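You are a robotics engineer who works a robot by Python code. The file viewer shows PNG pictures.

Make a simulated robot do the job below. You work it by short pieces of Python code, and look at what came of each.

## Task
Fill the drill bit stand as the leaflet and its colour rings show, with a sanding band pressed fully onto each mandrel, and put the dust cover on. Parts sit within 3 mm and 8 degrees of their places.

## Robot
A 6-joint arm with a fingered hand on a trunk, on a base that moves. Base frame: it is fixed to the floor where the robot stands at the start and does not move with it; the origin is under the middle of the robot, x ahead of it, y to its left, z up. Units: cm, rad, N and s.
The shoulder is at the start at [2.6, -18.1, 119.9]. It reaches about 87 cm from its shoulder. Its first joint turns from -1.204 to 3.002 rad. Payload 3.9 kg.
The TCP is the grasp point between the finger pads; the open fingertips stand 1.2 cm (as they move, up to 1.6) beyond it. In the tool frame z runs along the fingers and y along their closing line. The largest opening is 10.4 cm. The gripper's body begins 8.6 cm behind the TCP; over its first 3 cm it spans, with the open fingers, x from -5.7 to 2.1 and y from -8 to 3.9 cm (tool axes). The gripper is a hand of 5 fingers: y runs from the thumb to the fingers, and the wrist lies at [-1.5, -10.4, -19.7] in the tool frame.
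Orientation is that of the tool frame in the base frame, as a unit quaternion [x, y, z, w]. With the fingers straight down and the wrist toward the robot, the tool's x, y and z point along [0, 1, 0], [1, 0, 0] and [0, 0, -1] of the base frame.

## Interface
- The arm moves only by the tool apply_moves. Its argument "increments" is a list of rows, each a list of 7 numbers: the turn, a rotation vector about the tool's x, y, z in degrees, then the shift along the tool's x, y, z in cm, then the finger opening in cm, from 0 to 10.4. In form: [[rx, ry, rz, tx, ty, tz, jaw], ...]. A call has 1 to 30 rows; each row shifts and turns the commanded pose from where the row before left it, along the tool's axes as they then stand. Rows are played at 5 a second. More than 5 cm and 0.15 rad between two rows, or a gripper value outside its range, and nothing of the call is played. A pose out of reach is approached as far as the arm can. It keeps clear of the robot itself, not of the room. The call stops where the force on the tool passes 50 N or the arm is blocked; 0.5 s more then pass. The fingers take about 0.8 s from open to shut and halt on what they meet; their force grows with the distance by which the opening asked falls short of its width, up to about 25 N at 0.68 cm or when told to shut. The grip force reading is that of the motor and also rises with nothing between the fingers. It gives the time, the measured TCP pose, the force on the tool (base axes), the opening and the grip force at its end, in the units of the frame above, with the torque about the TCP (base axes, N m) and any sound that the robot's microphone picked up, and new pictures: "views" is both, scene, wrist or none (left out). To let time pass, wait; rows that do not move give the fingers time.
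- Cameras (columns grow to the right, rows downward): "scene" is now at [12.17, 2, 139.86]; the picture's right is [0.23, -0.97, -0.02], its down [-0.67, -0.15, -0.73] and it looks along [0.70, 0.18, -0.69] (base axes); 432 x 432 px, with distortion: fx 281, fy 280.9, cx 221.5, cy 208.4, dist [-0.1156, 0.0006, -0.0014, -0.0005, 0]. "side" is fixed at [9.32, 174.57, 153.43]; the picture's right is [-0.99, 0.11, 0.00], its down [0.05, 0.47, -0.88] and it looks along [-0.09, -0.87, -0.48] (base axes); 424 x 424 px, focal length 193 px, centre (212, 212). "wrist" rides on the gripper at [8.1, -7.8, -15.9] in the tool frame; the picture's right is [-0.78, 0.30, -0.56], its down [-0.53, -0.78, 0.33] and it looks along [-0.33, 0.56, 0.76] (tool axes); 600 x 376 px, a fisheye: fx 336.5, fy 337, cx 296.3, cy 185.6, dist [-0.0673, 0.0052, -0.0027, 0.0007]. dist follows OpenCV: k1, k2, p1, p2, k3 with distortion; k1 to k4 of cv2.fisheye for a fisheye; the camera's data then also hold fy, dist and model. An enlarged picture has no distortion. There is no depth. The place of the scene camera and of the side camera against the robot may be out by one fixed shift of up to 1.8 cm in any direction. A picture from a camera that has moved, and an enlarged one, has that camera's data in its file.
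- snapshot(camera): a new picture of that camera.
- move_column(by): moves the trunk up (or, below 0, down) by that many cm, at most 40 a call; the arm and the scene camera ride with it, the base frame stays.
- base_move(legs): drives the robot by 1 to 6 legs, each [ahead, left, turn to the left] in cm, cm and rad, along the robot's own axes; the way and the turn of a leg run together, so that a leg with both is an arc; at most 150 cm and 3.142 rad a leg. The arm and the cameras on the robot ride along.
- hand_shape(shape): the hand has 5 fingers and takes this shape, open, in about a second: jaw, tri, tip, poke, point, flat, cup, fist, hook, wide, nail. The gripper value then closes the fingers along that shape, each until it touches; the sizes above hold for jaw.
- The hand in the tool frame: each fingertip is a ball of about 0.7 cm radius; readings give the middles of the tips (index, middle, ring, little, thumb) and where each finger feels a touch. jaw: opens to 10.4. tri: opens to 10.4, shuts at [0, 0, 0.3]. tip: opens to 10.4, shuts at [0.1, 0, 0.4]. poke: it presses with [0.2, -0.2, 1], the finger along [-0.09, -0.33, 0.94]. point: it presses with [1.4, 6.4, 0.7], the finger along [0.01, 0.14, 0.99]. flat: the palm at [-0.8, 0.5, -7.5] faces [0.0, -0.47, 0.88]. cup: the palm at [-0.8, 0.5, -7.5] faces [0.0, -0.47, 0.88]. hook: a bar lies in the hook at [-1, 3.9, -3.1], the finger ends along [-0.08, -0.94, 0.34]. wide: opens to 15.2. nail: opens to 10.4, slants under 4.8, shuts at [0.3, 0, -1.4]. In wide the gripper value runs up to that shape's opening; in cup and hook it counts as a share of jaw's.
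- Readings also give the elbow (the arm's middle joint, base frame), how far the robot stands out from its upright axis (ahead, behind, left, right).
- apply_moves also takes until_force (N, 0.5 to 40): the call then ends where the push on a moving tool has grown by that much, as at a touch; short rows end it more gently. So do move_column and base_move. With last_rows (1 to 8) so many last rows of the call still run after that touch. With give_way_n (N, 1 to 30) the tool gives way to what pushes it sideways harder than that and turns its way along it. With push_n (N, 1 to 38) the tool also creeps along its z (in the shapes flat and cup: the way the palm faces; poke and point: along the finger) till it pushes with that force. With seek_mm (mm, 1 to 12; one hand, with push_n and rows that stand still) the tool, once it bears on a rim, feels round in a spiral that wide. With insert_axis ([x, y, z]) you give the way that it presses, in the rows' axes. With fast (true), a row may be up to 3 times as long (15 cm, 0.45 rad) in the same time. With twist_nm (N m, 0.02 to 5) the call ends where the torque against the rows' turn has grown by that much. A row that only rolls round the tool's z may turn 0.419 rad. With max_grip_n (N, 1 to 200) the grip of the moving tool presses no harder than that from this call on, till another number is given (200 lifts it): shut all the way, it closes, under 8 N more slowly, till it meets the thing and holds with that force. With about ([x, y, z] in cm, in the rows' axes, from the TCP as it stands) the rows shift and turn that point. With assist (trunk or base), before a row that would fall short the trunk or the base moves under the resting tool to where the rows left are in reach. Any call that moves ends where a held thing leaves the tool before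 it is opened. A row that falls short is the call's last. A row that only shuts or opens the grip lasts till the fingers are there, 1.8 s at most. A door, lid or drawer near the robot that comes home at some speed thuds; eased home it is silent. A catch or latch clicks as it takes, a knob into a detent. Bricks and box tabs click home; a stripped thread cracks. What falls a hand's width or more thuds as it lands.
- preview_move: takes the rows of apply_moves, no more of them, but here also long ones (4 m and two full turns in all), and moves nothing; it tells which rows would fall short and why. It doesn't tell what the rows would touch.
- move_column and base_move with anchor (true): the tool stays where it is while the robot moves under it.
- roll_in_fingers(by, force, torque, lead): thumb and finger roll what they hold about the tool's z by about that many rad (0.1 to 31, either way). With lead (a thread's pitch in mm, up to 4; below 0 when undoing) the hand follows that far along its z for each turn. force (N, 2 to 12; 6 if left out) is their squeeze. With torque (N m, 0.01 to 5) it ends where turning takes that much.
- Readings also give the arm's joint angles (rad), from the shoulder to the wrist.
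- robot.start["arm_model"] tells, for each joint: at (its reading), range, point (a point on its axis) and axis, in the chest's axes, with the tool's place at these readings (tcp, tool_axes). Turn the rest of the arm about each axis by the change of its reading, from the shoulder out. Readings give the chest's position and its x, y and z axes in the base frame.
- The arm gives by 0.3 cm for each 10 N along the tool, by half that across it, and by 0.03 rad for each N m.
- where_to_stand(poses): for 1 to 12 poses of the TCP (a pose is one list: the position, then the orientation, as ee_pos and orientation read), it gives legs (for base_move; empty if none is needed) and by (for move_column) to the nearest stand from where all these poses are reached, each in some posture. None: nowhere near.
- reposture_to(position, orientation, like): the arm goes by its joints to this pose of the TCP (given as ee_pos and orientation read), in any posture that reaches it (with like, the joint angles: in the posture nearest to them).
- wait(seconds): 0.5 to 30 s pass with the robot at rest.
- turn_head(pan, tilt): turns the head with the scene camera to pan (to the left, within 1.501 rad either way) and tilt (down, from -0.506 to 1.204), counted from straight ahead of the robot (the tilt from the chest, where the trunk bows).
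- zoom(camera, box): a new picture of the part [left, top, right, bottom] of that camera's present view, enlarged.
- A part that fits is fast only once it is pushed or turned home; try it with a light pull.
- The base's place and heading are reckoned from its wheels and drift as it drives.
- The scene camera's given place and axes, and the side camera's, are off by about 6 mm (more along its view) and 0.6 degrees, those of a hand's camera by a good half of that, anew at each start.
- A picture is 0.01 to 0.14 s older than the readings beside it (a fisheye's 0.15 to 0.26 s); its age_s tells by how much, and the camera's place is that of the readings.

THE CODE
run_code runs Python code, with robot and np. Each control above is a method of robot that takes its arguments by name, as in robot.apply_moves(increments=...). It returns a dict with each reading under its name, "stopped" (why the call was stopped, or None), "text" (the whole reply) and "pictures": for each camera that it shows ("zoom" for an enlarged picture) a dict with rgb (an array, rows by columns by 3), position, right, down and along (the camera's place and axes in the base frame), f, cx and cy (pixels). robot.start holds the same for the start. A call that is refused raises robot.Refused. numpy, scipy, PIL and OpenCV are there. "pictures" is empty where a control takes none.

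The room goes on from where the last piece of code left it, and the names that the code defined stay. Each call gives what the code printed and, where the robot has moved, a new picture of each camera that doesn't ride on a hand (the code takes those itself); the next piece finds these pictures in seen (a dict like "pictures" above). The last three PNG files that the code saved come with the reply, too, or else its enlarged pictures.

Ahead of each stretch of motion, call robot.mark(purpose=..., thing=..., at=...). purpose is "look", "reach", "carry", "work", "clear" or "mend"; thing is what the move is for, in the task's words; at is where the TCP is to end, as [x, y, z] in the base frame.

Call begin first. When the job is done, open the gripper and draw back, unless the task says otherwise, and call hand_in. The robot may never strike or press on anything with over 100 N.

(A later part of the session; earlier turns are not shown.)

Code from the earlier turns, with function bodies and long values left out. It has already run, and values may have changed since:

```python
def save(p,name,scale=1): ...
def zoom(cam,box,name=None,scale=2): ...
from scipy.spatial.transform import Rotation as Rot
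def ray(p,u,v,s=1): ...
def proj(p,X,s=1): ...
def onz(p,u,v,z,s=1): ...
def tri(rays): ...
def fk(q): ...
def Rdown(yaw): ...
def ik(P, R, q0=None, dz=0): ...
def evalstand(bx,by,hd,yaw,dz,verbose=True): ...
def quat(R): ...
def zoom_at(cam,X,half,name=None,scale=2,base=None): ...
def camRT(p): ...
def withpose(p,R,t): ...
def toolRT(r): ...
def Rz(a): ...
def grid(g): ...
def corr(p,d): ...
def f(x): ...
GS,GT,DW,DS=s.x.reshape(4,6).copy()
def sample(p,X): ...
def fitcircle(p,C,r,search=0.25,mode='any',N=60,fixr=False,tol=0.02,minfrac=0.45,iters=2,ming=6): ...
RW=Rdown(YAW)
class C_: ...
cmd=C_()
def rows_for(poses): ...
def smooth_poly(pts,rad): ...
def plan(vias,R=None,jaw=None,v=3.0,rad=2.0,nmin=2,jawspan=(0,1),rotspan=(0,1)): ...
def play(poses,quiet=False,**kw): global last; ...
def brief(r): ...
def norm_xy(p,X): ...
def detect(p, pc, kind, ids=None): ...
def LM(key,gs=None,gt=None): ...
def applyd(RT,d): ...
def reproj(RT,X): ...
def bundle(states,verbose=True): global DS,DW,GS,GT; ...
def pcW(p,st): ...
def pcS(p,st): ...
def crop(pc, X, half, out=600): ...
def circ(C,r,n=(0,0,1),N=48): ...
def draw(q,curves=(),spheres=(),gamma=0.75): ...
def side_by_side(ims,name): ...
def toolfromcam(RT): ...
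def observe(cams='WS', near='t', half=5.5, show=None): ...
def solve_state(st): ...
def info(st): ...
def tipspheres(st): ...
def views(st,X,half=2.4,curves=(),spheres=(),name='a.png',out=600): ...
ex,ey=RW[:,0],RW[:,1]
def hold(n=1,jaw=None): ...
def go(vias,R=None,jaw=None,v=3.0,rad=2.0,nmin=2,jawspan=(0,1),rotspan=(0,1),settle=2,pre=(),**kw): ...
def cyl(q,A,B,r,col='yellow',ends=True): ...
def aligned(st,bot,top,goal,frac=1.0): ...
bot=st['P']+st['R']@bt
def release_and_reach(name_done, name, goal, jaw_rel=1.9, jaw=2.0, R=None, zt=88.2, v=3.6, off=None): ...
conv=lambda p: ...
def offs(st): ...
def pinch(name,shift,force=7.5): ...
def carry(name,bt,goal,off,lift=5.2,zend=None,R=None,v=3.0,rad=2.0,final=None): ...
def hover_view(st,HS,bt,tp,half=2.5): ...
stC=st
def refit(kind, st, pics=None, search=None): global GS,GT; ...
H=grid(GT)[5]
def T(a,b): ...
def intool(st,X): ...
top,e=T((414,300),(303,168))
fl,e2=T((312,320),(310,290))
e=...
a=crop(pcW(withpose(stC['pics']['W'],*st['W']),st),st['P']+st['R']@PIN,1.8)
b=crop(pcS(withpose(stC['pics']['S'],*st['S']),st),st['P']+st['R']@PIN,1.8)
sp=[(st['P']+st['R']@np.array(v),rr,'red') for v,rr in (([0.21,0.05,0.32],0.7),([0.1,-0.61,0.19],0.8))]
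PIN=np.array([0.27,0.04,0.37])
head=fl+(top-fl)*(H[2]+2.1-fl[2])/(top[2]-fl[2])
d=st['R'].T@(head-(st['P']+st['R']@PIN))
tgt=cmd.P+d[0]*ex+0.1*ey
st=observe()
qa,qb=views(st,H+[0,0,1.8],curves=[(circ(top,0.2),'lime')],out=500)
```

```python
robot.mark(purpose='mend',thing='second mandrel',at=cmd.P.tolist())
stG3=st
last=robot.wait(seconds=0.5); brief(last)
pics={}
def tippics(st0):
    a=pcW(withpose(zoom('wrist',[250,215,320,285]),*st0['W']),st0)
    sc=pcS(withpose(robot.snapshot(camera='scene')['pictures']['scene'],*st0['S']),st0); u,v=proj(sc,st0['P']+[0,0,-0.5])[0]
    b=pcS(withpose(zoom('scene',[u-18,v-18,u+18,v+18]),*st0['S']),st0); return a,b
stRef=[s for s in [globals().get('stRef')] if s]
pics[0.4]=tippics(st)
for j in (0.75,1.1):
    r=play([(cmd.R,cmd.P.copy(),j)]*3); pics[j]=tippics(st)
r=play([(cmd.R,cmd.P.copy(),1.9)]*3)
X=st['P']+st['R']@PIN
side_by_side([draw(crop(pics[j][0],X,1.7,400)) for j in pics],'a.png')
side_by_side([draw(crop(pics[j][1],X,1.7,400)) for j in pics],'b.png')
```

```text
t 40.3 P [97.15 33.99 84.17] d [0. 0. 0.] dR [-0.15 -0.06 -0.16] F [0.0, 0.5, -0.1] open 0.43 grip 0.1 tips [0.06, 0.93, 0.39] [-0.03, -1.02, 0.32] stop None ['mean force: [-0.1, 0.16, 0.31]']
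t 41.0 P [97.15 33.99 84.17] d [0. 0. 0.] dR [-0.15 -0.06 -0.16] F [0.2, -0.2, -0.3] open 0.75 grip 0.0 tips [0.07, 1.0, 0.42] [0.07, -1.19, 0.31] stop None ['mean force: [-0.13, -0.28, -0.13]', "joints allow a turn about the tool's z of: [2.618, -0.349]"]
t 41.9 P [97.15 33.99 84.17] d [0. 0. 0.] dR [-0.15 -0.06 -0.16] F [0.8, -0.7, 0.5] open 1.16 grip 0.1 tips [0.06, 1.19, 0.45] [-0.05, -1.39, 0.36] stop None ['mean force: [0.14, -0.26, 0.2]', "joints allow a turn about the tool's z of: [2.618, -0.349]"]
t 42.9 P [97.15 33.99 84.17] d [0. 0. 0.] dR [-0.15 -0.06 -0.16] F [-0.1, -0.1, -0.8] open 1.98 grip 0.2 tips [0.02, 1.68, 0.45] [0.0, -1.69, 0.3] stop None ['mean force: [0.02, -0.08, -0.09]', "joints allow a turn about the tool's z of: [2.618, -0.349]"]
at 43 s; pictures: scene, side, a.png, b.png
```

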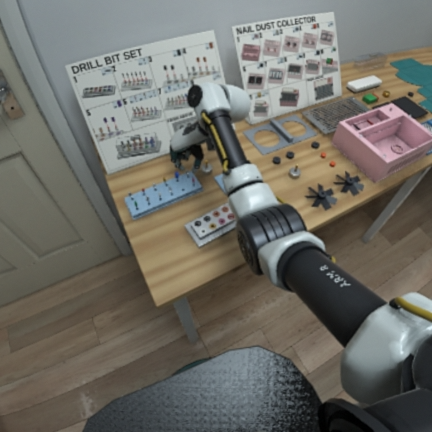

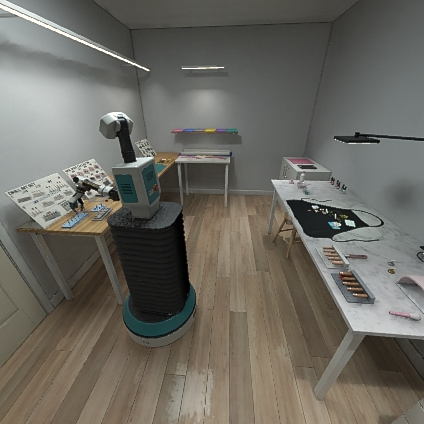

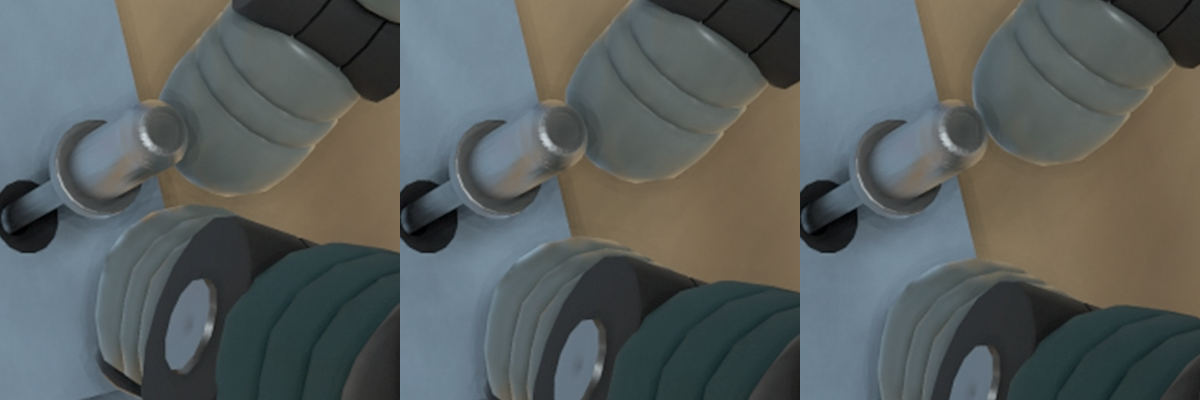

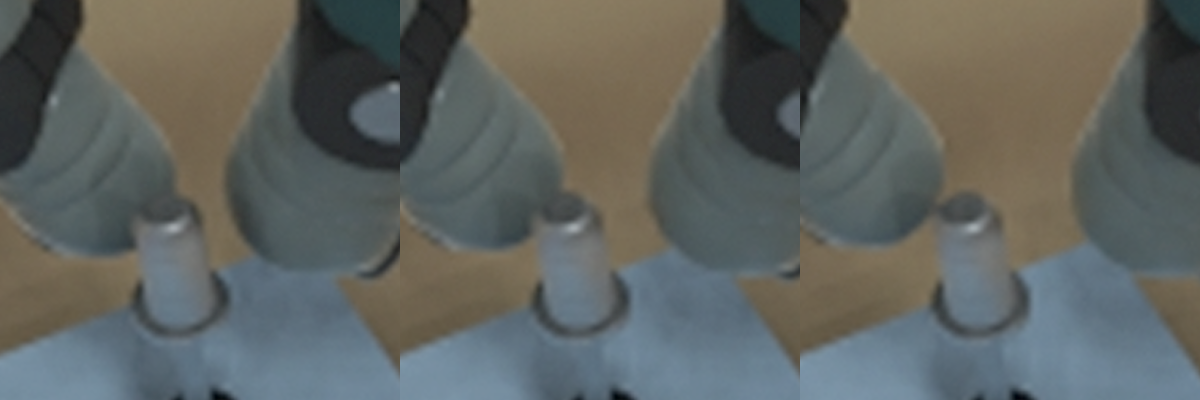

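```python
X=stG3['P']+stG3['R']@PIN
a=crop(pics[1.1][0],X,1.7,400); b=crop(pics[1.1][1],X,1.7,400)
Xi,e=tri([ray(a,250,88),ray(b,64,168)]); print('index',intool(stG3,Xi),e)
refit('t',st)
st=observe(); info(st)
H=grid(GT)[5]
qa,qb=views(st,H+[0,0,1.8],curves=[(circ(H,0.327),'cyan')])
```

```text
index [0.178 1.21  0.3  ] [0.034895926836053984, 0.034895926836052096]
refit t n 12 other 8 rms 0.005817513982752019 change [-0.091  0.017  0.    -0.008  0.     0.   ]
nW 15 nS 20 rms 0.59 e [ 0.     0.001  0.     0.089  0.211  0.034 -0.     0.    -0.    -0.03  -0.011  0.029] tool [97.186 34.029 84.142] -cmd [ 0.036  0.039 -0.028] dR [-0.1  -0.08 -0.07]
at 43 s; pictures: a.png
```

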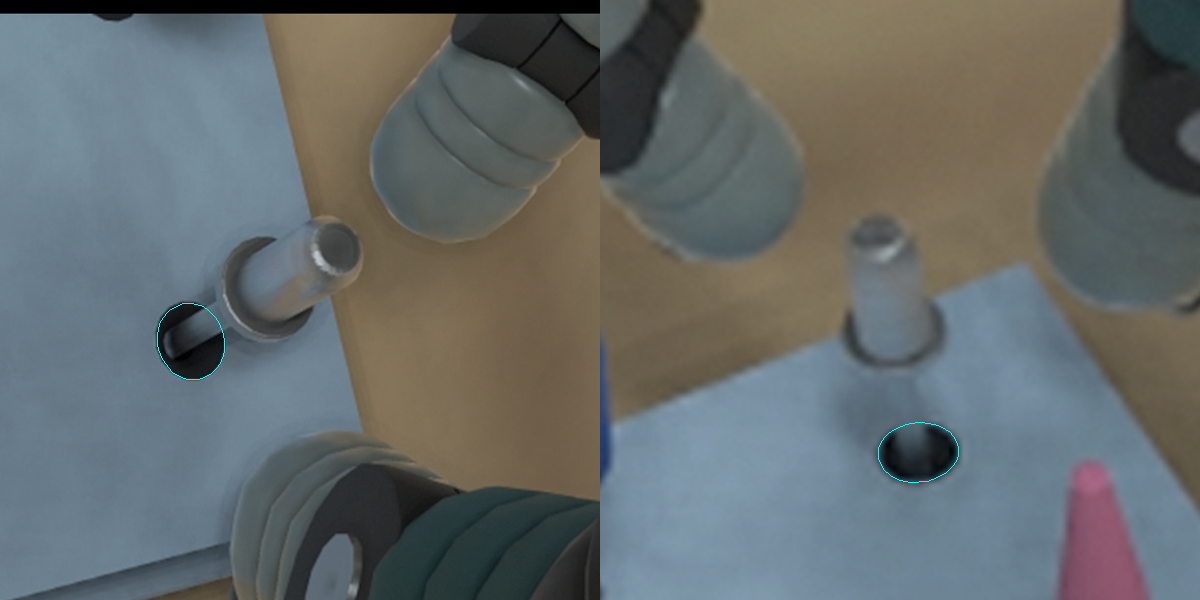

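```python
PIN=np.array([0.17,0.04,0.37])
top,e=T((338,245),(275,232)); fl,e2=T((268,288),(295,330))
print('top-H',top-H,e,'fl-H',fl-H,e2)
head=fl+(top-fl)*(H[2]+2.08-fl[2])/(top[2]-fl[2])
d=st['R'].T@(head-(st['P']+st['R']@PIN)); dh=st['R'].T@(H-(st['P']+st['R']@PIN)); print(d,dh)
tgt=cmd.P+d[0]*ex+(d[1]+dh[1])/2*ey+[0,0,-d[2]]
robot.mark(purpose='mend',thing='second mandrel',at=tgt.tolist())
r=go([tgt],nmin=3)
st=observe(); info(st)
print('head in tool - PIN',intool(st,head)-PIN)
qa,qb=views(st,H+[0,0,1.8],curves=[(circ(top,0.2),'lime')],out=450)
```

```text
top-H [-0.25   0.293  2.964] 0.009 fl-H [-0.187  0.188  1.728] 0.005
[0.919 0.011 0.114] [0.625 0.019 2.195]
t 43.9 P [96.47 34.7  84.16] d [-0.08  0.02  0.1 ] dR [-0.15 -0.06 -0.16] F [-0.1, 0.5, 0.3] open 1.98 grip 0.1 tips [0.02, 1.68, 0.45] [0.0, -1.69, 0.3] stop None ['mean force: [0.1, 0.04, -0.16]', "joints allow a turn about the tool's z of: [2.618, -0.524]"]
nW 15 nS 19 rms 0.44 e [-0.001  0.002  0.     0.068  0.057 -0.007 -0.     0.    -0.    -0.026 -0.008  0.024] tool [96.581 34.762 84.004] -cmd [ 0.036  0.079 -0.052] dR [-0.09 -0.09 -0.09]
head in tool - PIN [-0.031 -0.029 -0.021]
at 44 s; pictures: scene, side, a.png
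```

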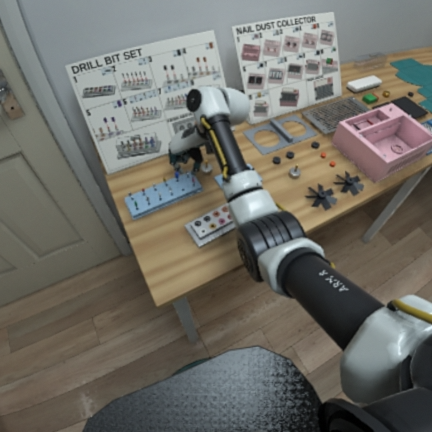

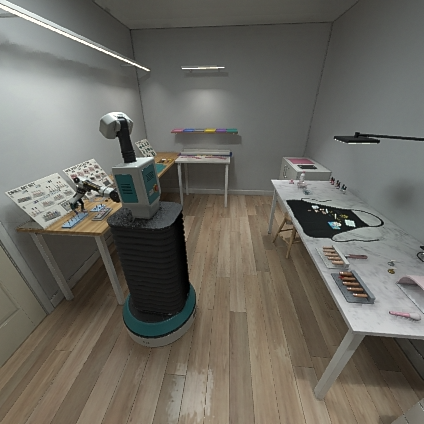

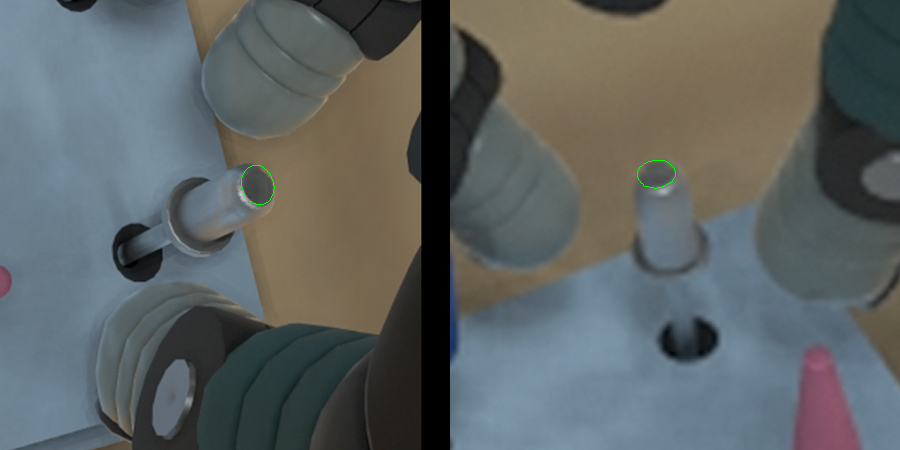

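```python
robot.mark(purpose='reach',thing='second mandrel',at=cmd.P.tolist())
r=play([(cmd.R,cmd.P.copy(),j) for j in (0.95,0.5,0.5,0.5)],max_grip_n=3)
st=observe(); info(st)
qa,qb=views(st,H+[0,0,1.8],curves=[(circ(top,0.2),'lime')],out=450)
```

```text
t 45.6 P [96.48 34.68 84.17] d [-0.07 -0.    0.11] dR [-0.15 -0.06 -0.16] F [1.0, -0.2, 0.3] open 0.72 grip 3.1 tips [0.07, 0.96, 0.35] [0.02, -1.0, 0.16] stop None ['mean force: [0.0, 0.06, 0.08]', 'touch: [[0.05, 0.27, 0.31], -, -, -, [0.13, -0.35, 0.16]]', "joints allow a turn about the tool's z of: [2.618, -0.524]"]
nW 14 nS 19 rms 0.44 e [-0.001  0.001  0.     0.087  0.035 -0.03  -0.     0.    -0.    -0.027 -0.012  0.028] tool [96.59  34.76  84.045] -cmd [ 0.044  0.076 -0.01 ] dR [-0.08 -0.07 -0.07]
at 46 s; pictures: scene, side, a.png
```

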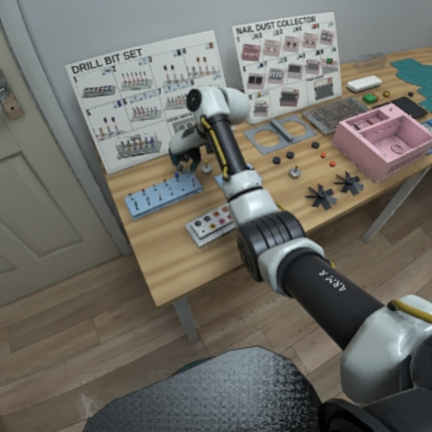

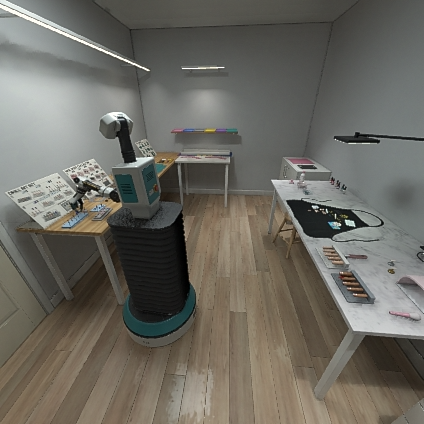

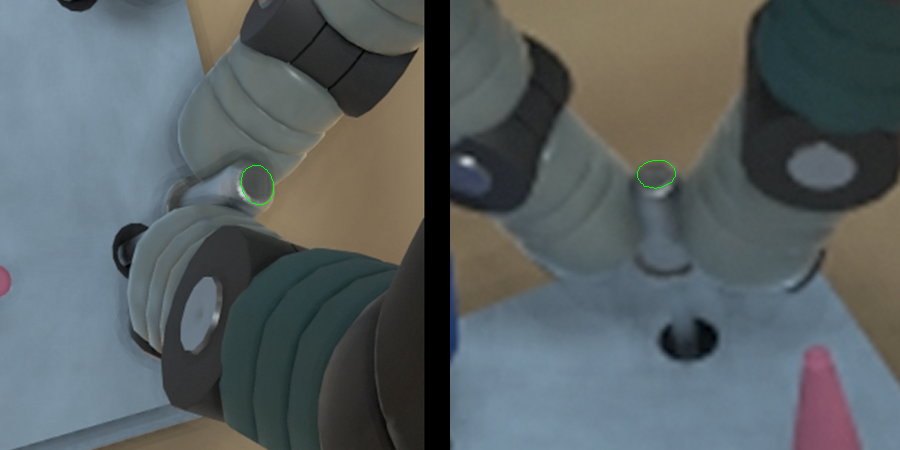

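```python
def upright_R(st,bt,tp):
    a=cmd.R@(tp-bt); a/=np.linalg.norm(a); return Rot.from_rotvec(np.cross(a,[0,0,1.])).as_matrix()@cmd.R
ax=np.array([-0.06,0.075,1]); ax/=np.linalg.norm(ax)
tp=intool(st,top); bt=intool(st,top-3.95*ax); print(tp,bt)
HS=grid(GS)[4]
r=carry('second mandrel',bt,HS+[0,0,0.65],offs(st)+[-0.05,0.08,-0.02],R=upright_R(st,bt,tp))
st=observe(); info(st)
qa,qb=hover_view(st,HS,bt,tp)
```

```text
[ 0.231  0.023 -0.494] [-0.139  0.002  3.438]
t 48.5 P [80.84 31.77 86.55] d [-0.19  0.21 -0.15] dR [-0.29  0.05 -0.09] F [0.2, -0.5, -1.2] open 0.72 grip 3.0 tips [0.07, 0.96, 0.35] [0.02, -1.0, 0.16] stop None ['mean force: [-0.14, -0.13, 0.06]', 'touch: [[0.11, 0.34, 0.32], -, -, -, [0.12, -0.25, 0.23]]', "joints allow a turn about the tool's z of: [2.618, -0.524]"]
nW 15 nS 24 rms 0.22 e [ 0.001  0.     0.001 -0.012 -0.034  0.006  0.     0.    -0.    -0.008 -0.003  0.014] tool [80.993 31.828 86.655] -cmd [-0.037  0.271 -0.048] dR [-0.22  0.   -0.05]
pred bot-hole [-0.031  0.101  0.632]
at 49 s; pictures: scene, side, a.png
```

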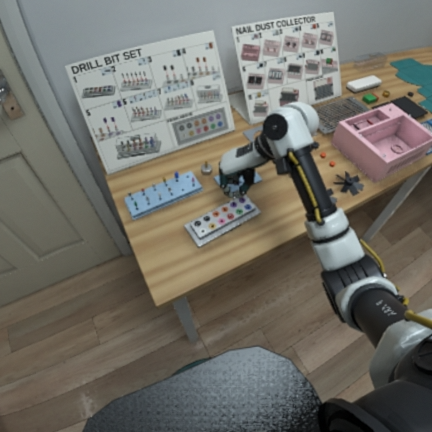

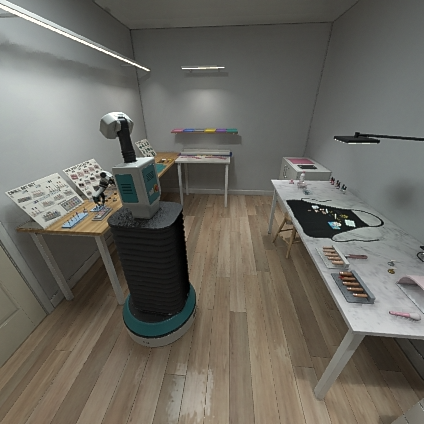

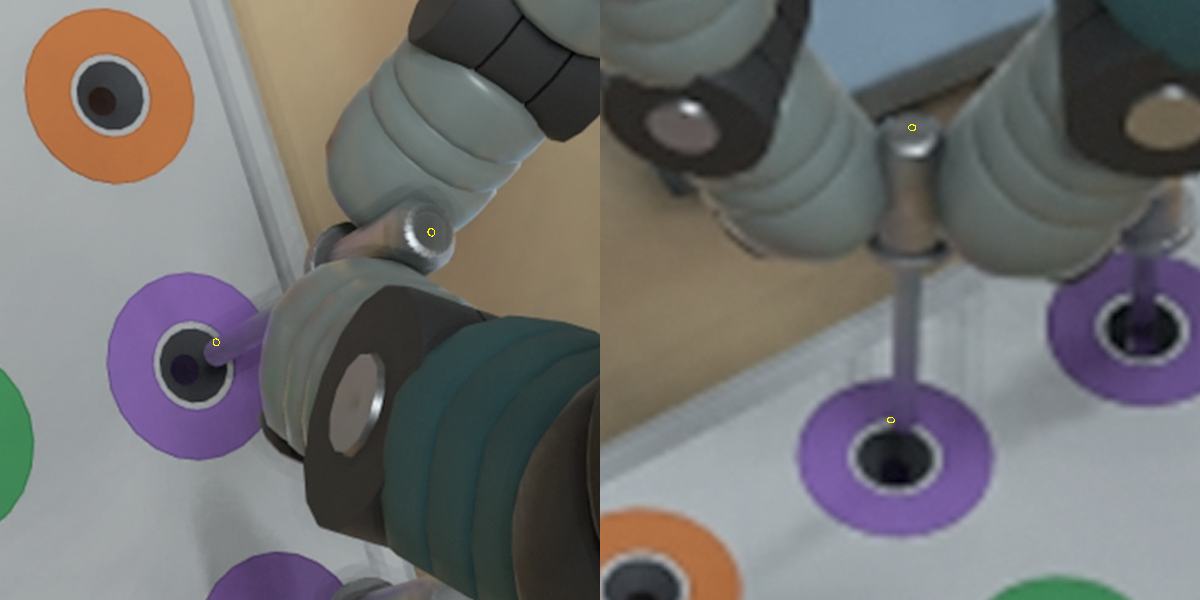

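```python
def measure(b1,b2,t1,t2,L=None):
    global bt,tp,bot,top
    top,e1=T(t1,t2); bot,e2=T(b1,b2)
    bt,tp=intool(st,bot),intool(st,top)
    print('err',e1,e2,'len %.2f'%np.linalg.norm(top-bot),'bot-hole',bot-HS,'lean',np.degrees((top-bot)[:2]/np.linalg.norm(top-bot)),'bt',bt,'tp',tp)
def insert(name,bias=(0,0,0),depth=1.55,force=2.0,frac=1.0):
    Rn,Pn=aligned(st,bot,top,HS+[0,0,0.12],frac); Pn=Pn+bias
    robot.mark(purpose='carry',thing=name,at=(Pn+[0,0,-1.32]).tolist())
    ps=plan([Pn+[0,0,0.15],Pn],R=Rn,nmin=3,rad=0.2)
    n=int(np.ceil((depth+0.12)/0.25))
    ps+=[(Rn,Pn+[0,0,-(depth+0.12)*k/n],cmd.jaw) for k in range(1,n+1)]
    return play(ps,until_force=force)
def after_insert(out=450):
    global st,qa,qb
    st=observe(); info(st)
    b=st['P']+st['R']@bt; t=st['P']+st['R']@tp
    print('pred bot-hole',b-HS,'lean',np.degrees((t-b)[:2]/4))
    qa,qb=views(st,HS+[0,0,1.5],half=2.2,curves=[(circ(t,0.2),'yellow'),(circ(HS+[0,0,np.linalg.norm(t-b)-1.2],0.2),'lime')],out=out)
measure((215,353),(303,418),(431,231),(312,129))
r=insert('second mandrel',bias=np.array([0,0.06,0]))
after_insert()
```

```text
err 0.001 0.006 len 3.93 bot-hole [-0.098  0.026  0.666] lean [0.853 1.537] bt [-0.147 -0.098  3.402] tp [ 0.248  0.027 -0.502]
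t 51.1 P [81.09 31.52 84.75] d [0. 0. 0.] dR [-0.2   0.05  0.09] F [0.5, 0.5, 0.5] open 0.76 grip 3.7 tips [0.07, 0.96, 0.35] [0.13, -0.87, 0.18] stop stopped in row 10: the force on the tool changed by as much as was asked; the commanded pose now lies on the row's line, as far along as the tool got ['touch: [[0.11, 0.32, 0.29], -, -, -, [0.08, -0.2, 0.12]]', "joints allow a turn about the tool's z of: [2.618, -0.524]", "stopped in row 10: the force on the tool changed by as much as was asked; the commanded pose now lies on the row's line, as far along as the tool got"]
nW 15 nS 23 rms 0.41 e [-0.001  0.002  0.001 -0.113 -0.011  0.026  0.     0.    -0.    -0.008 -0.     0.015] tool [81.045 31.604 84.722] -cmd [-0.045  0.084 -0.028] dR [-0.15 -0.09 -0.01]
pred bot-hole [ 0.01  -0.103 -1.266] lean [-0.094 -0.066]
at 51 s; pictures: scene, side, a.png
```

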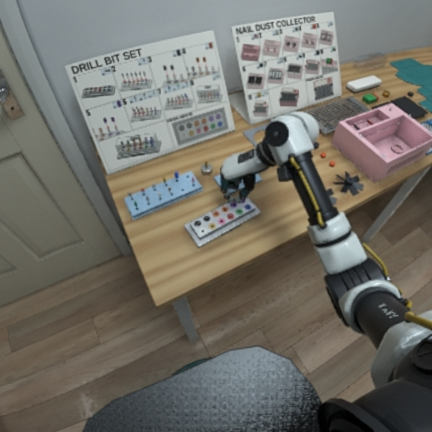

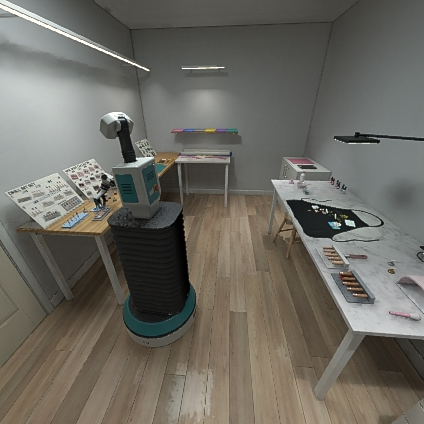

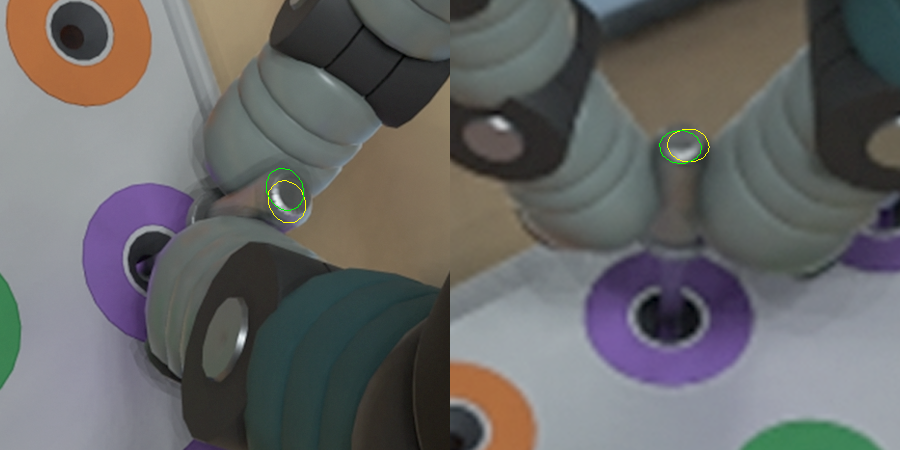

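```python
def release_and_reach(name_done,name,goal,jaw_rel=1.9,R=None,zt=88.2,v=3.6,off=(0.04,0.08,0),jaw=None):
    R=RW if R is None else R
    p0=cmd.P.copy(); tgt=np.array(goal)-R@PIN-np.array(off)
    robot.mark(purpose='clear',thing=name_done,at=[p0[0],p0[1],zt])
    r=play([(cmd.R,p0,jaw_rel)],quiet=True)
    robot.mark(purpose='reach',thing=name,at=tgt.tolist())
    return go([np.r_[p0[:2],zt+0.6],np.r_[tgt[:2],zt+0.6],tgt],R=R,v=v,rad=2.2,rotspan=(0.12,0.8))
def next_bit(done,name,i,h=2.1,**kw):
    global H,st,qa,qb
    H=grid(GT)[i]
    r=release_and_reach(done,name,H+[0,0,h],**kw)
    st=observe(); info(st)
    print('pin-H',st['P']+st['R']@PIN-H)
    qa,qb=views(st,H+[0,0,1.6],half=2.0,curves=[(circ(H,0.327),'cyan')])
next_bit('second mandrel','third mandrel',9,off=(0.0,0.15,0))
```

```text
t 55.4 P [94.46 41.18 84.14] d [ 0.09 -0.11  0.1 ] dR [0.15 0.06 0.1 ] F [0.1, 0.5, 0.1] open 1.95 grip 0.0 tips [0.11, 1.56, 0.32] [0.0, -1.75, 0.33] stop None ['mean force: [0.19, -0.02, 0.06]', "joints allow a turn about the tool's z of: [0.698, -0.873]"]
nW 11 nS 14 rms 0.45 e [-0.     0.001 -0.     0.094  0.057  0.108  0.    -0.     0.    -0.003  0.008  0.009] tool [94.448 41.337 84.041] -cmd [ 0.082  0.05  -0.004] dR [ 0.17 -0.06  0.05]
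pin-H [ 0.083 -0.099  2.096]
at 55 s; pictures: scene, side, a.png
```

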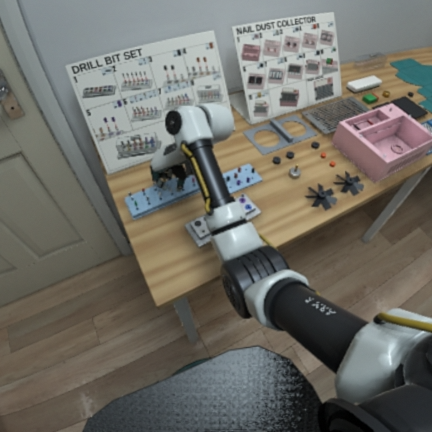

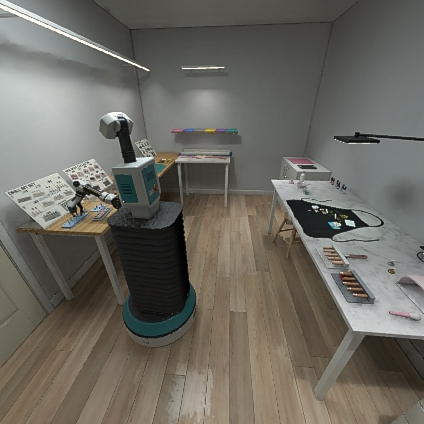

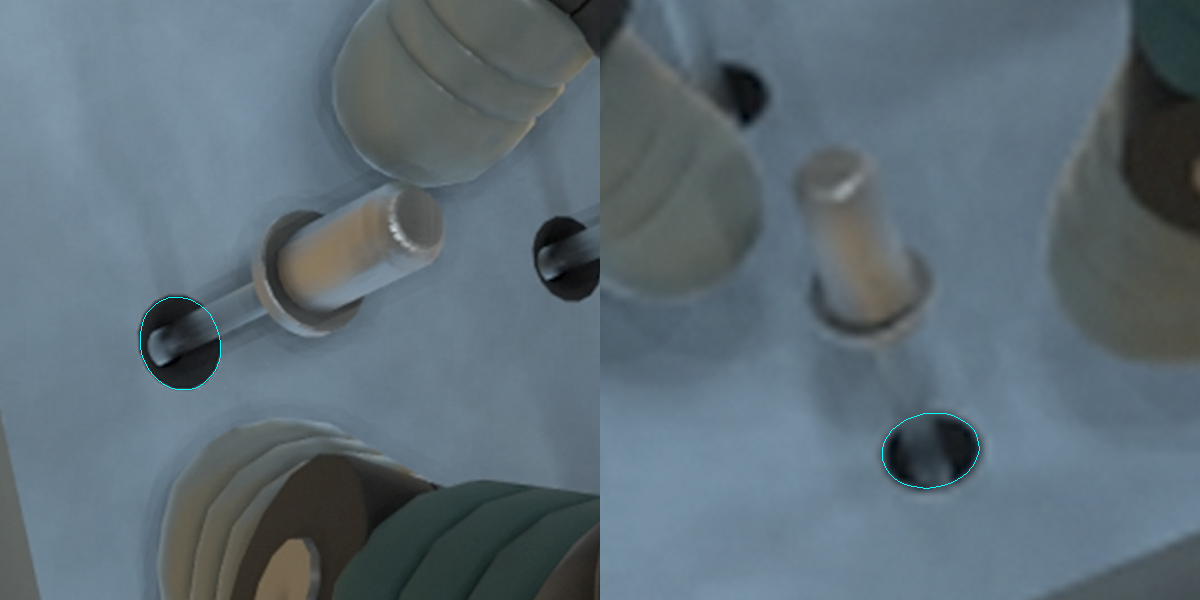

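```python
def centre(name,head,hole=None,tolx=0.05,toly=0.12,tolz=0.12,tries=3):
    global st
    for k in range(tries+1):
        d=intool(st,head)-PIN
        if hole is not None: d[1]=0.5*d[1]+0.5*(intool(st,hole)-PIN)[1]
        print('centre',k,d)
        if (abs(d[0])<tolx and abs(d[1])<toly and abs(d[2])<tolz) or k==tries: break
        tgt=cmd.P+st['R']@d
        robot.mark(purpose='reach',thing=name,at=tgt.tolist())
        go([tgt],nmin=2,quiet=True); st=observe()
    return abs(d[0])<tolx+0.03
def soft_pinch(name,w,force=3):
    robot.mark(purpose='reach',thing=name,at=cmd.P.tolist())
    r=play([(cmd.R,cmd.P.copy(),j) for j in (w+0.35,w-0.1,w-0.1)],max_grip_n=force)
    return r['stopped'] is None and 'touch' in r['text'] and r['text'].split('touch:')[1].split('\n')[0].count('[')>=3
def pick_and_carry(name,top,low,s,w=0.6,h=2.1,L=3.94,off_add=(-0.08,0.2,-0.02),lift=5.2):
    global HS,bt,tp,st,qa,qb
    ax=(top-low)/np.linalg.norm(top-low)
    head=top+ax*(H[2]+h-top[2])/ax[2]
    print('top-H',top-H,'lean',np.degrees(ax[:2]))
    assert centre(name,head,H)
    ok=soft_pinch(name,w)
    if not ok:
        st=observe(); qa,qb=views(st,H+[0,0,1.6],half=2.0); print('NOT HELD'); return
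    # the fingers centre the head along y and the bit turns about its foot
    bt=intool(st,top-L*ax); tp=intool(st,top); hd=intool(st,head)
    tp[1]+=(PIN[1]-hd[1])*L/(L-(top[2]-head[2]))
    HS=grid(GS)[s]
    carry(name,bt,HS+[0,0,0.65],offs(st)+np.array(off_add),R=upright_R(st,bt,tp),lift=lift)
    st=observe(); info(st)
    qa,qb=hover_view(st,HS,bt,tp)
top,e=T((417,220),(233,170)); fl,e2=T((310,272),(272,292)); print(e,e2,fl-H)
low=H+[0,0,-1.0]-0.12*np.r_[(top-H)[:2],0]
pick_and_carry('third mandrel',top,low,3)
```

```text
0.001 0.002 [0.084 0.146 1.713]
top-H [0.152 0.21  2.949] lean [2.466 3.396]
centre 0 [ 0.169  0.098 -0.003]
centre 1 [ 0.069 -0.019 -0.044]
centre 2 [-0.011  0.056  0.041]
t 58.9 P [94.25 41.46 84.12] d [-0.01 -0.06  0.03] dR [0.15 0.06 0.1 ] F [0.7, 0.4, -0.7] open 0.84 grip 2.9 tips [0.15, 0.8, 0.26] [-0.07, -1.05, 0.23] stop None ['mean force: [0.13, 0.17, 0.0]', 'touch: [[0.1, 0.3, 0.33], -, -, -, [-0.02, -0.31, 0.22]]', "joints allow a turn about the tool's z of: [0.698, -0.873]"]
t 61.8 P [81.29 34.04 86.62] d [-0.   -0.06 -0.13] dR [-0.19  0.28 -0.26] F [-0.4, 0.2, -0.1] open 0.68 grip 3.1 tips [0.15, 0.8, 0.26] [-0.07, -1.05, 0.23] stop None ['mean force: [0.0, -0.15, -0.22]', 'touch: [[0.07, 0.2, 0.28], -, -, -, [0.06, -0.38, 0.31]]', "joints allow a turn about the tool's z of: [1.396, -0.524]"]
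nW 14 nS 24 rms 0.23 e [ 0.     0.001 -0.     0.008  0.053 -0.006 -0.    -0.    -0.     0.     0.002  0.005] tool [81.319 34.169 86.683] -cmd [ 0.025  0.064 -0.07 ] dR [-0.23  0.18 -0.11]
pred bot-hole [ 0.002 -0.132  0.607]
at 62 s; pictures: scene, side, a.png
```

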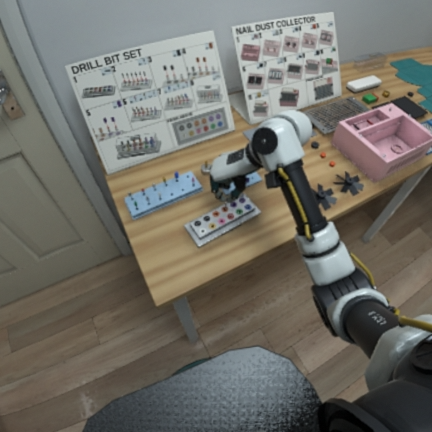

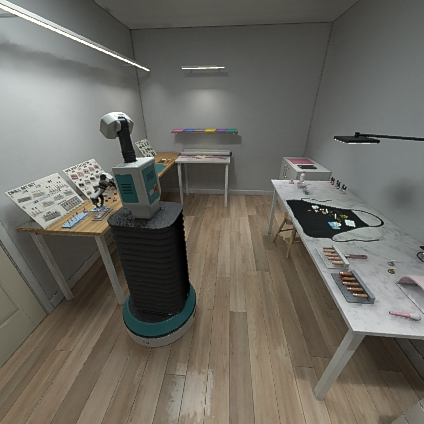

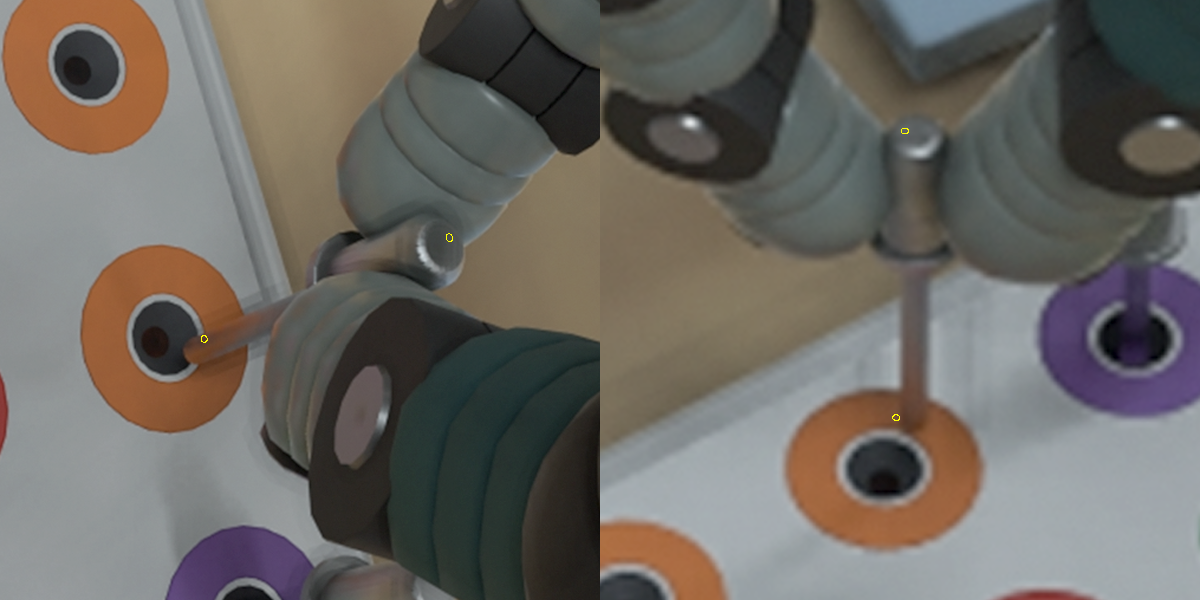

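```python
PIN=np.array([0.17,-0.02,0.37])
def seated(r,lo=-1.08):
    global st
    st=observe(); b=st['P']+st['R']@bt; t=st['P']+st['R']@tp
    print('in place: pred bot-hole',b-HS,'lean',np.degrees((t-b)[:2]/4))
    qa,qb=views(st,HS+[0,0,1.5],half=2.2,curves=[(circ(t,0.2),'yellow')],out=300,name='b.png')
    return (b-HS)[2]<lo and r['stopped'] is not None and 'force' in r['stopped']
def brief(r):
    Rm,Pm=toolRT(r); tc=[l for l in r['text'].split('\n') if l.startswith(('touch','mean force','sound','heard'))]
    other=[l for l in r['text'].split('\n') if not any(l.startswith(k) for k in ['clock','ee_pos','orientation','ft_','opening','finger_force','shape','fingertips:','joint angles','elbow','trunk travel','robot x','stands out','chest','head pan','joints allow','touch','mean force','stopped in'])]
    print('t',r['clock'],'P',Pm,'d',(Pm-cmd.P).round(2),'F',r['ft_force'],'open',r['opening'],'grip',r['finger_force'],tc,other,(r['stopped'] or '')[:75])
measure((195,352),(313,422),(442,245),(318,132))
r=insert('third mandrel',bias=np.array([0,0.03,0]))
if seated(r): next_bit('third mandrel','fourth mandrel',2,off=offs(st)*[1,1,0])
```

```text
err 0.016 0.008 len 3.99 bot-hole [-0.143 -0.196  0.637] lean [0.288 0.824] bt [ 0.158 -0.185  3.459] tp [ 0.249 -0.054 -0.525]
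t 64.6 P [81.49 34.16 84.79] d [0. 0. 0.] F [0.2, -0.3, 1.0] open 0.73 grip 2.6 ['touch: [[0.01, 0.23, 0.28], -, -, -, [0.18, -0.27, 0.34]]'] [] stopped in row 10: the force on the tool changed by as much as was asked; t
in place: pred bot-hole [ 0.051 -0.    -1.285] lean [-0.179 -0.089]
t 69.0 P [98.46 43.96 84.04] d [-0.06  0.11 -0.  ] F [0.6, 0.0, 0.2] open 2.14 grip 0.0 ['mean force: [0.0, -0.07, -0.15]'] [] 
nW 8 nS 12 rms 0.52 e [ 0.002  0.002 -0.001  0.149 -0.009 -0.03  -0.    -0.     0.    -0.003 -0.007  0.004] tool [98.639 43.938 84.01 ] -cmd [ 0.118  0.091 -0.035] dR [-0.18 -0.05 -0.01]
pin-H [ 0.124 -0.06   2.065]
at 69 s; pictures: scene, side, b.png, a.png
```

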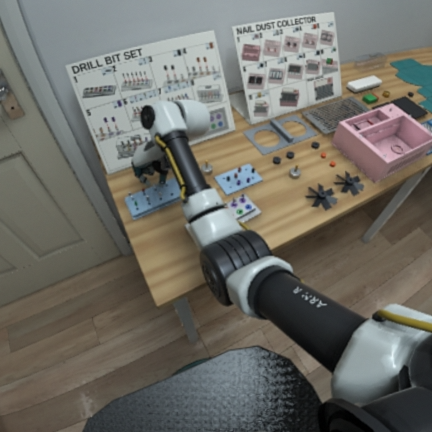

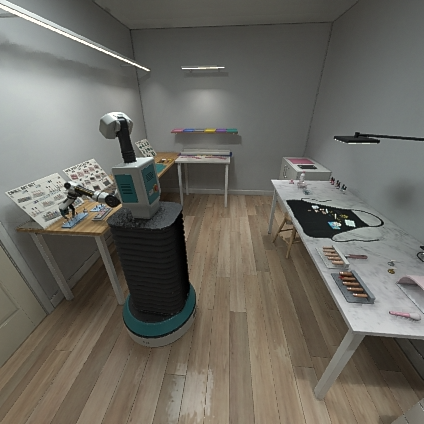

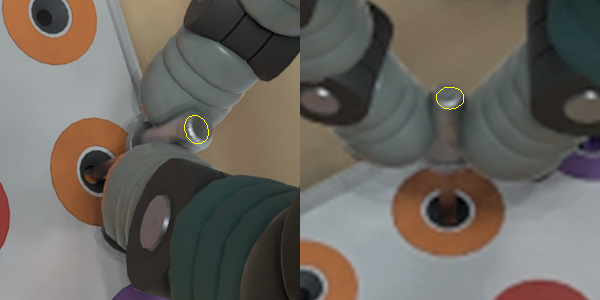

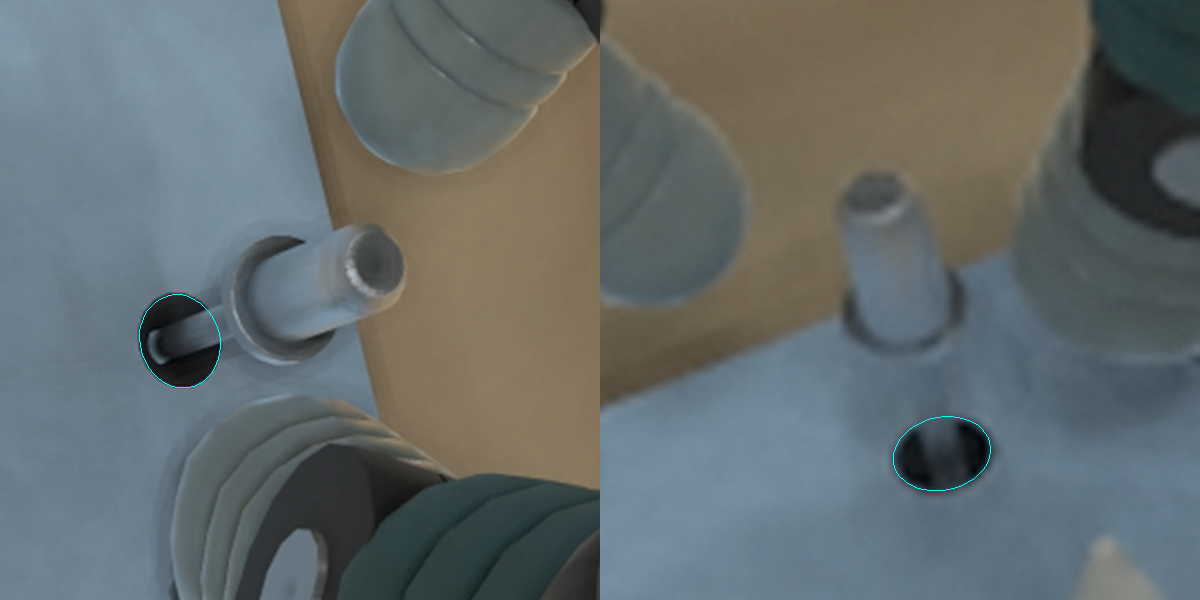

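```python
def Tz(a,b,z,wz=0.5):
    A=np.zeros((3,3)); bb=np.zeros(3)
    rays=[ray(qa,*a)]+([ray(qb,*b)] if b is not None else [])
    for (o,d),w in zip(rays,(2.0,1.0)):
        M=w*(np.eye(3)-np.outer(d,d)); A+=M; bb+=M@o
    A[2,2]+=wz; bb[2]+=wz*z
    return np.linalg.solve(A,bb)
print(T((377,262),(275,190))[0]-H,T((281,300),(303,305))[0]-H)
top=Tz((377,262),(275,190),H[2]+2.96)
low=H+[0,0,-1.0]-0.12*np.r_[(top-H)[:2],0]
pick_and_carry('fourth mandrel',top,low,2,off_add=(-0.1,0.05,-0.03))
```

```text
[-0.343  0.091  3.074] [-0.268  0.073  1.828]
top-H [-0.267  0.077  2.971] lean [-4.303  1.246]
centre 0 [ 0.305 -0.106 -0.036]
centre 1 [-0.013  0.058 -0.002]
t 71.9 P [98.04 44.05 83.87] d [-0.2   0.05 -0.21] F [-1.2, 0.1, 0.3] open 0.86 grip 2.6 ['mean force: [0.19, 0.04, -0.12]', 'touch: [[0.15, 0.26, 0.41], -, -, -, [0.01, -0.31, 0.22]]'] [] 
t 75.0 P [81.52 36.83 86.76] d [-0.21  0.03  0.03] F [0.6, 0.1, -0.1] open 0.79 grip 2.9 ['mean force: [0.16, -0.5, -0.33]', 'touch: [[0.06, 0.33, 0.28], -, -, -, [0.0, -0.2, 0.17]]'] [] 
nW 10 nS 24 rms 0.24 e [ 0.     0.001 -0.001  0.027  0.028  0.069  0.    -0.    -0.     0.007  0.002  0.002] tool [81.633 36.885 86.775] -cmd [-0.097  0.084  0.049] dR [-0.02 -0.1  -0.27]
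pred bot-hole [-0.056 -0.028  0.765]
at 75 s; pictures: scene, side, a.png
```

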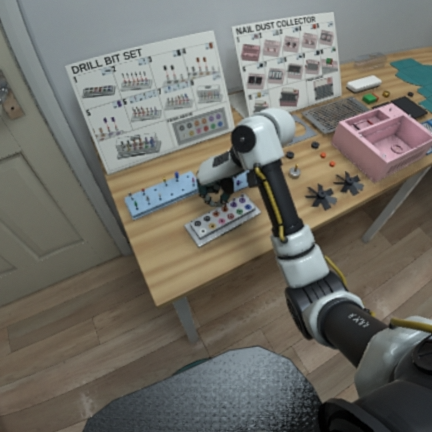

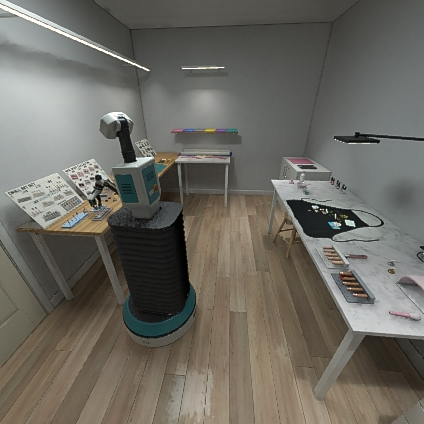

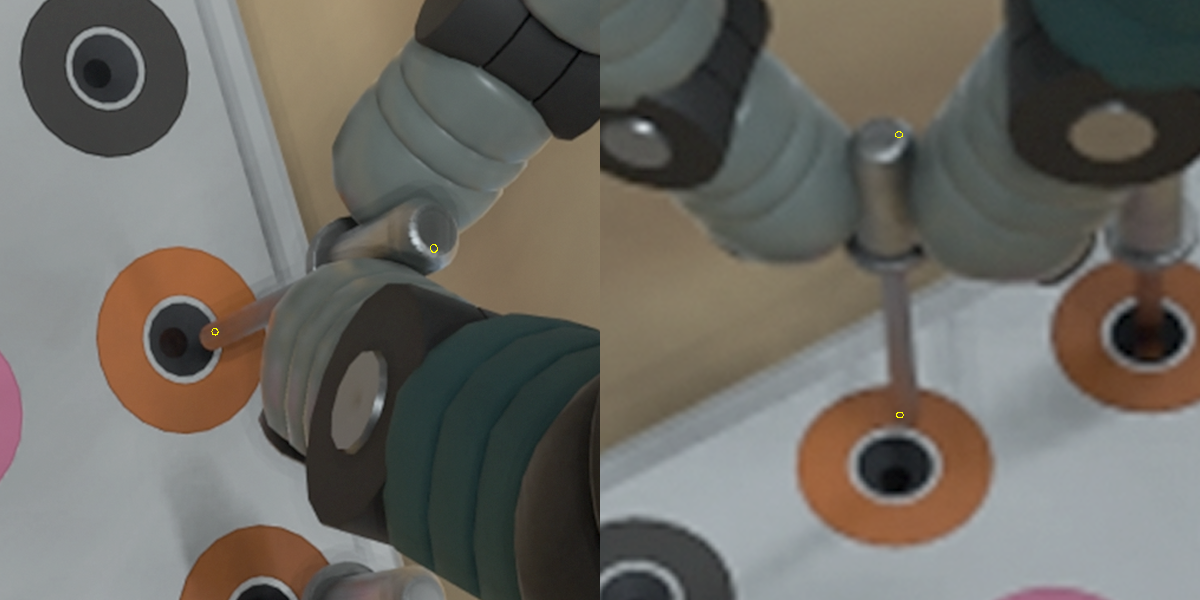

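```python
PIN=np.array([0.17,0.0,0.37])
measure((210,337),(306,418),(434,229),(284,134))
r=insert('fourth mandrel',bias=np.array([-0.04,0.03,0]))
if seated(r): next_bit('fourth mandrel','fifth mandrel',7,off=offs(st)*[1,1,0]+[0.08,-0.05,0])
```

```text
err 0.011 0.008 len 4.04 bot-hole [-0.118 -0.047  0.769] lean [1.037 2.26 ] bt [-0.009  0.053  3.425] tp [ 0.31   0.045 -0.599]
t 77.6 P [81.64 36.75 84.83] d [0. 0. 0.] F [0.0, -0.4, 0.0] open 0.81 grip 3.1 ['touch: [[0.13, 0.38, 0.29], -, -, -, [0.04, -0.25, 0.26]]'] [] stopped in row 10: the force on the tool changed by as much as was asked; t
in place: pred bot-hole [ 0.055  0.054 -1.302] lean [0.234 0.138]
t 81.7 P [95.22 47.76 83.97] d [-0.1   0.05 -0.07] F [-0.2, -0.8, -0.6] open 2.13 grip 0.0 ['mean force: [0.19, -0.44, -0.05]'] [] 
nW 4 nS 15 rms 0.42 e [-0.002  0.002  0.     0.105  0.081 -0.018 -0.    -0.    -0.     0.003 -0.009 -0.002] tool [95.439 47.863 83.913] -cmd [ 0.118  0.154 -0.132] dR [-0.1  -0.28 -0.08]
pin-H [-0.078  0.095  1.967]
at 82 s; pictures: scene, side, b.png, a.png
```

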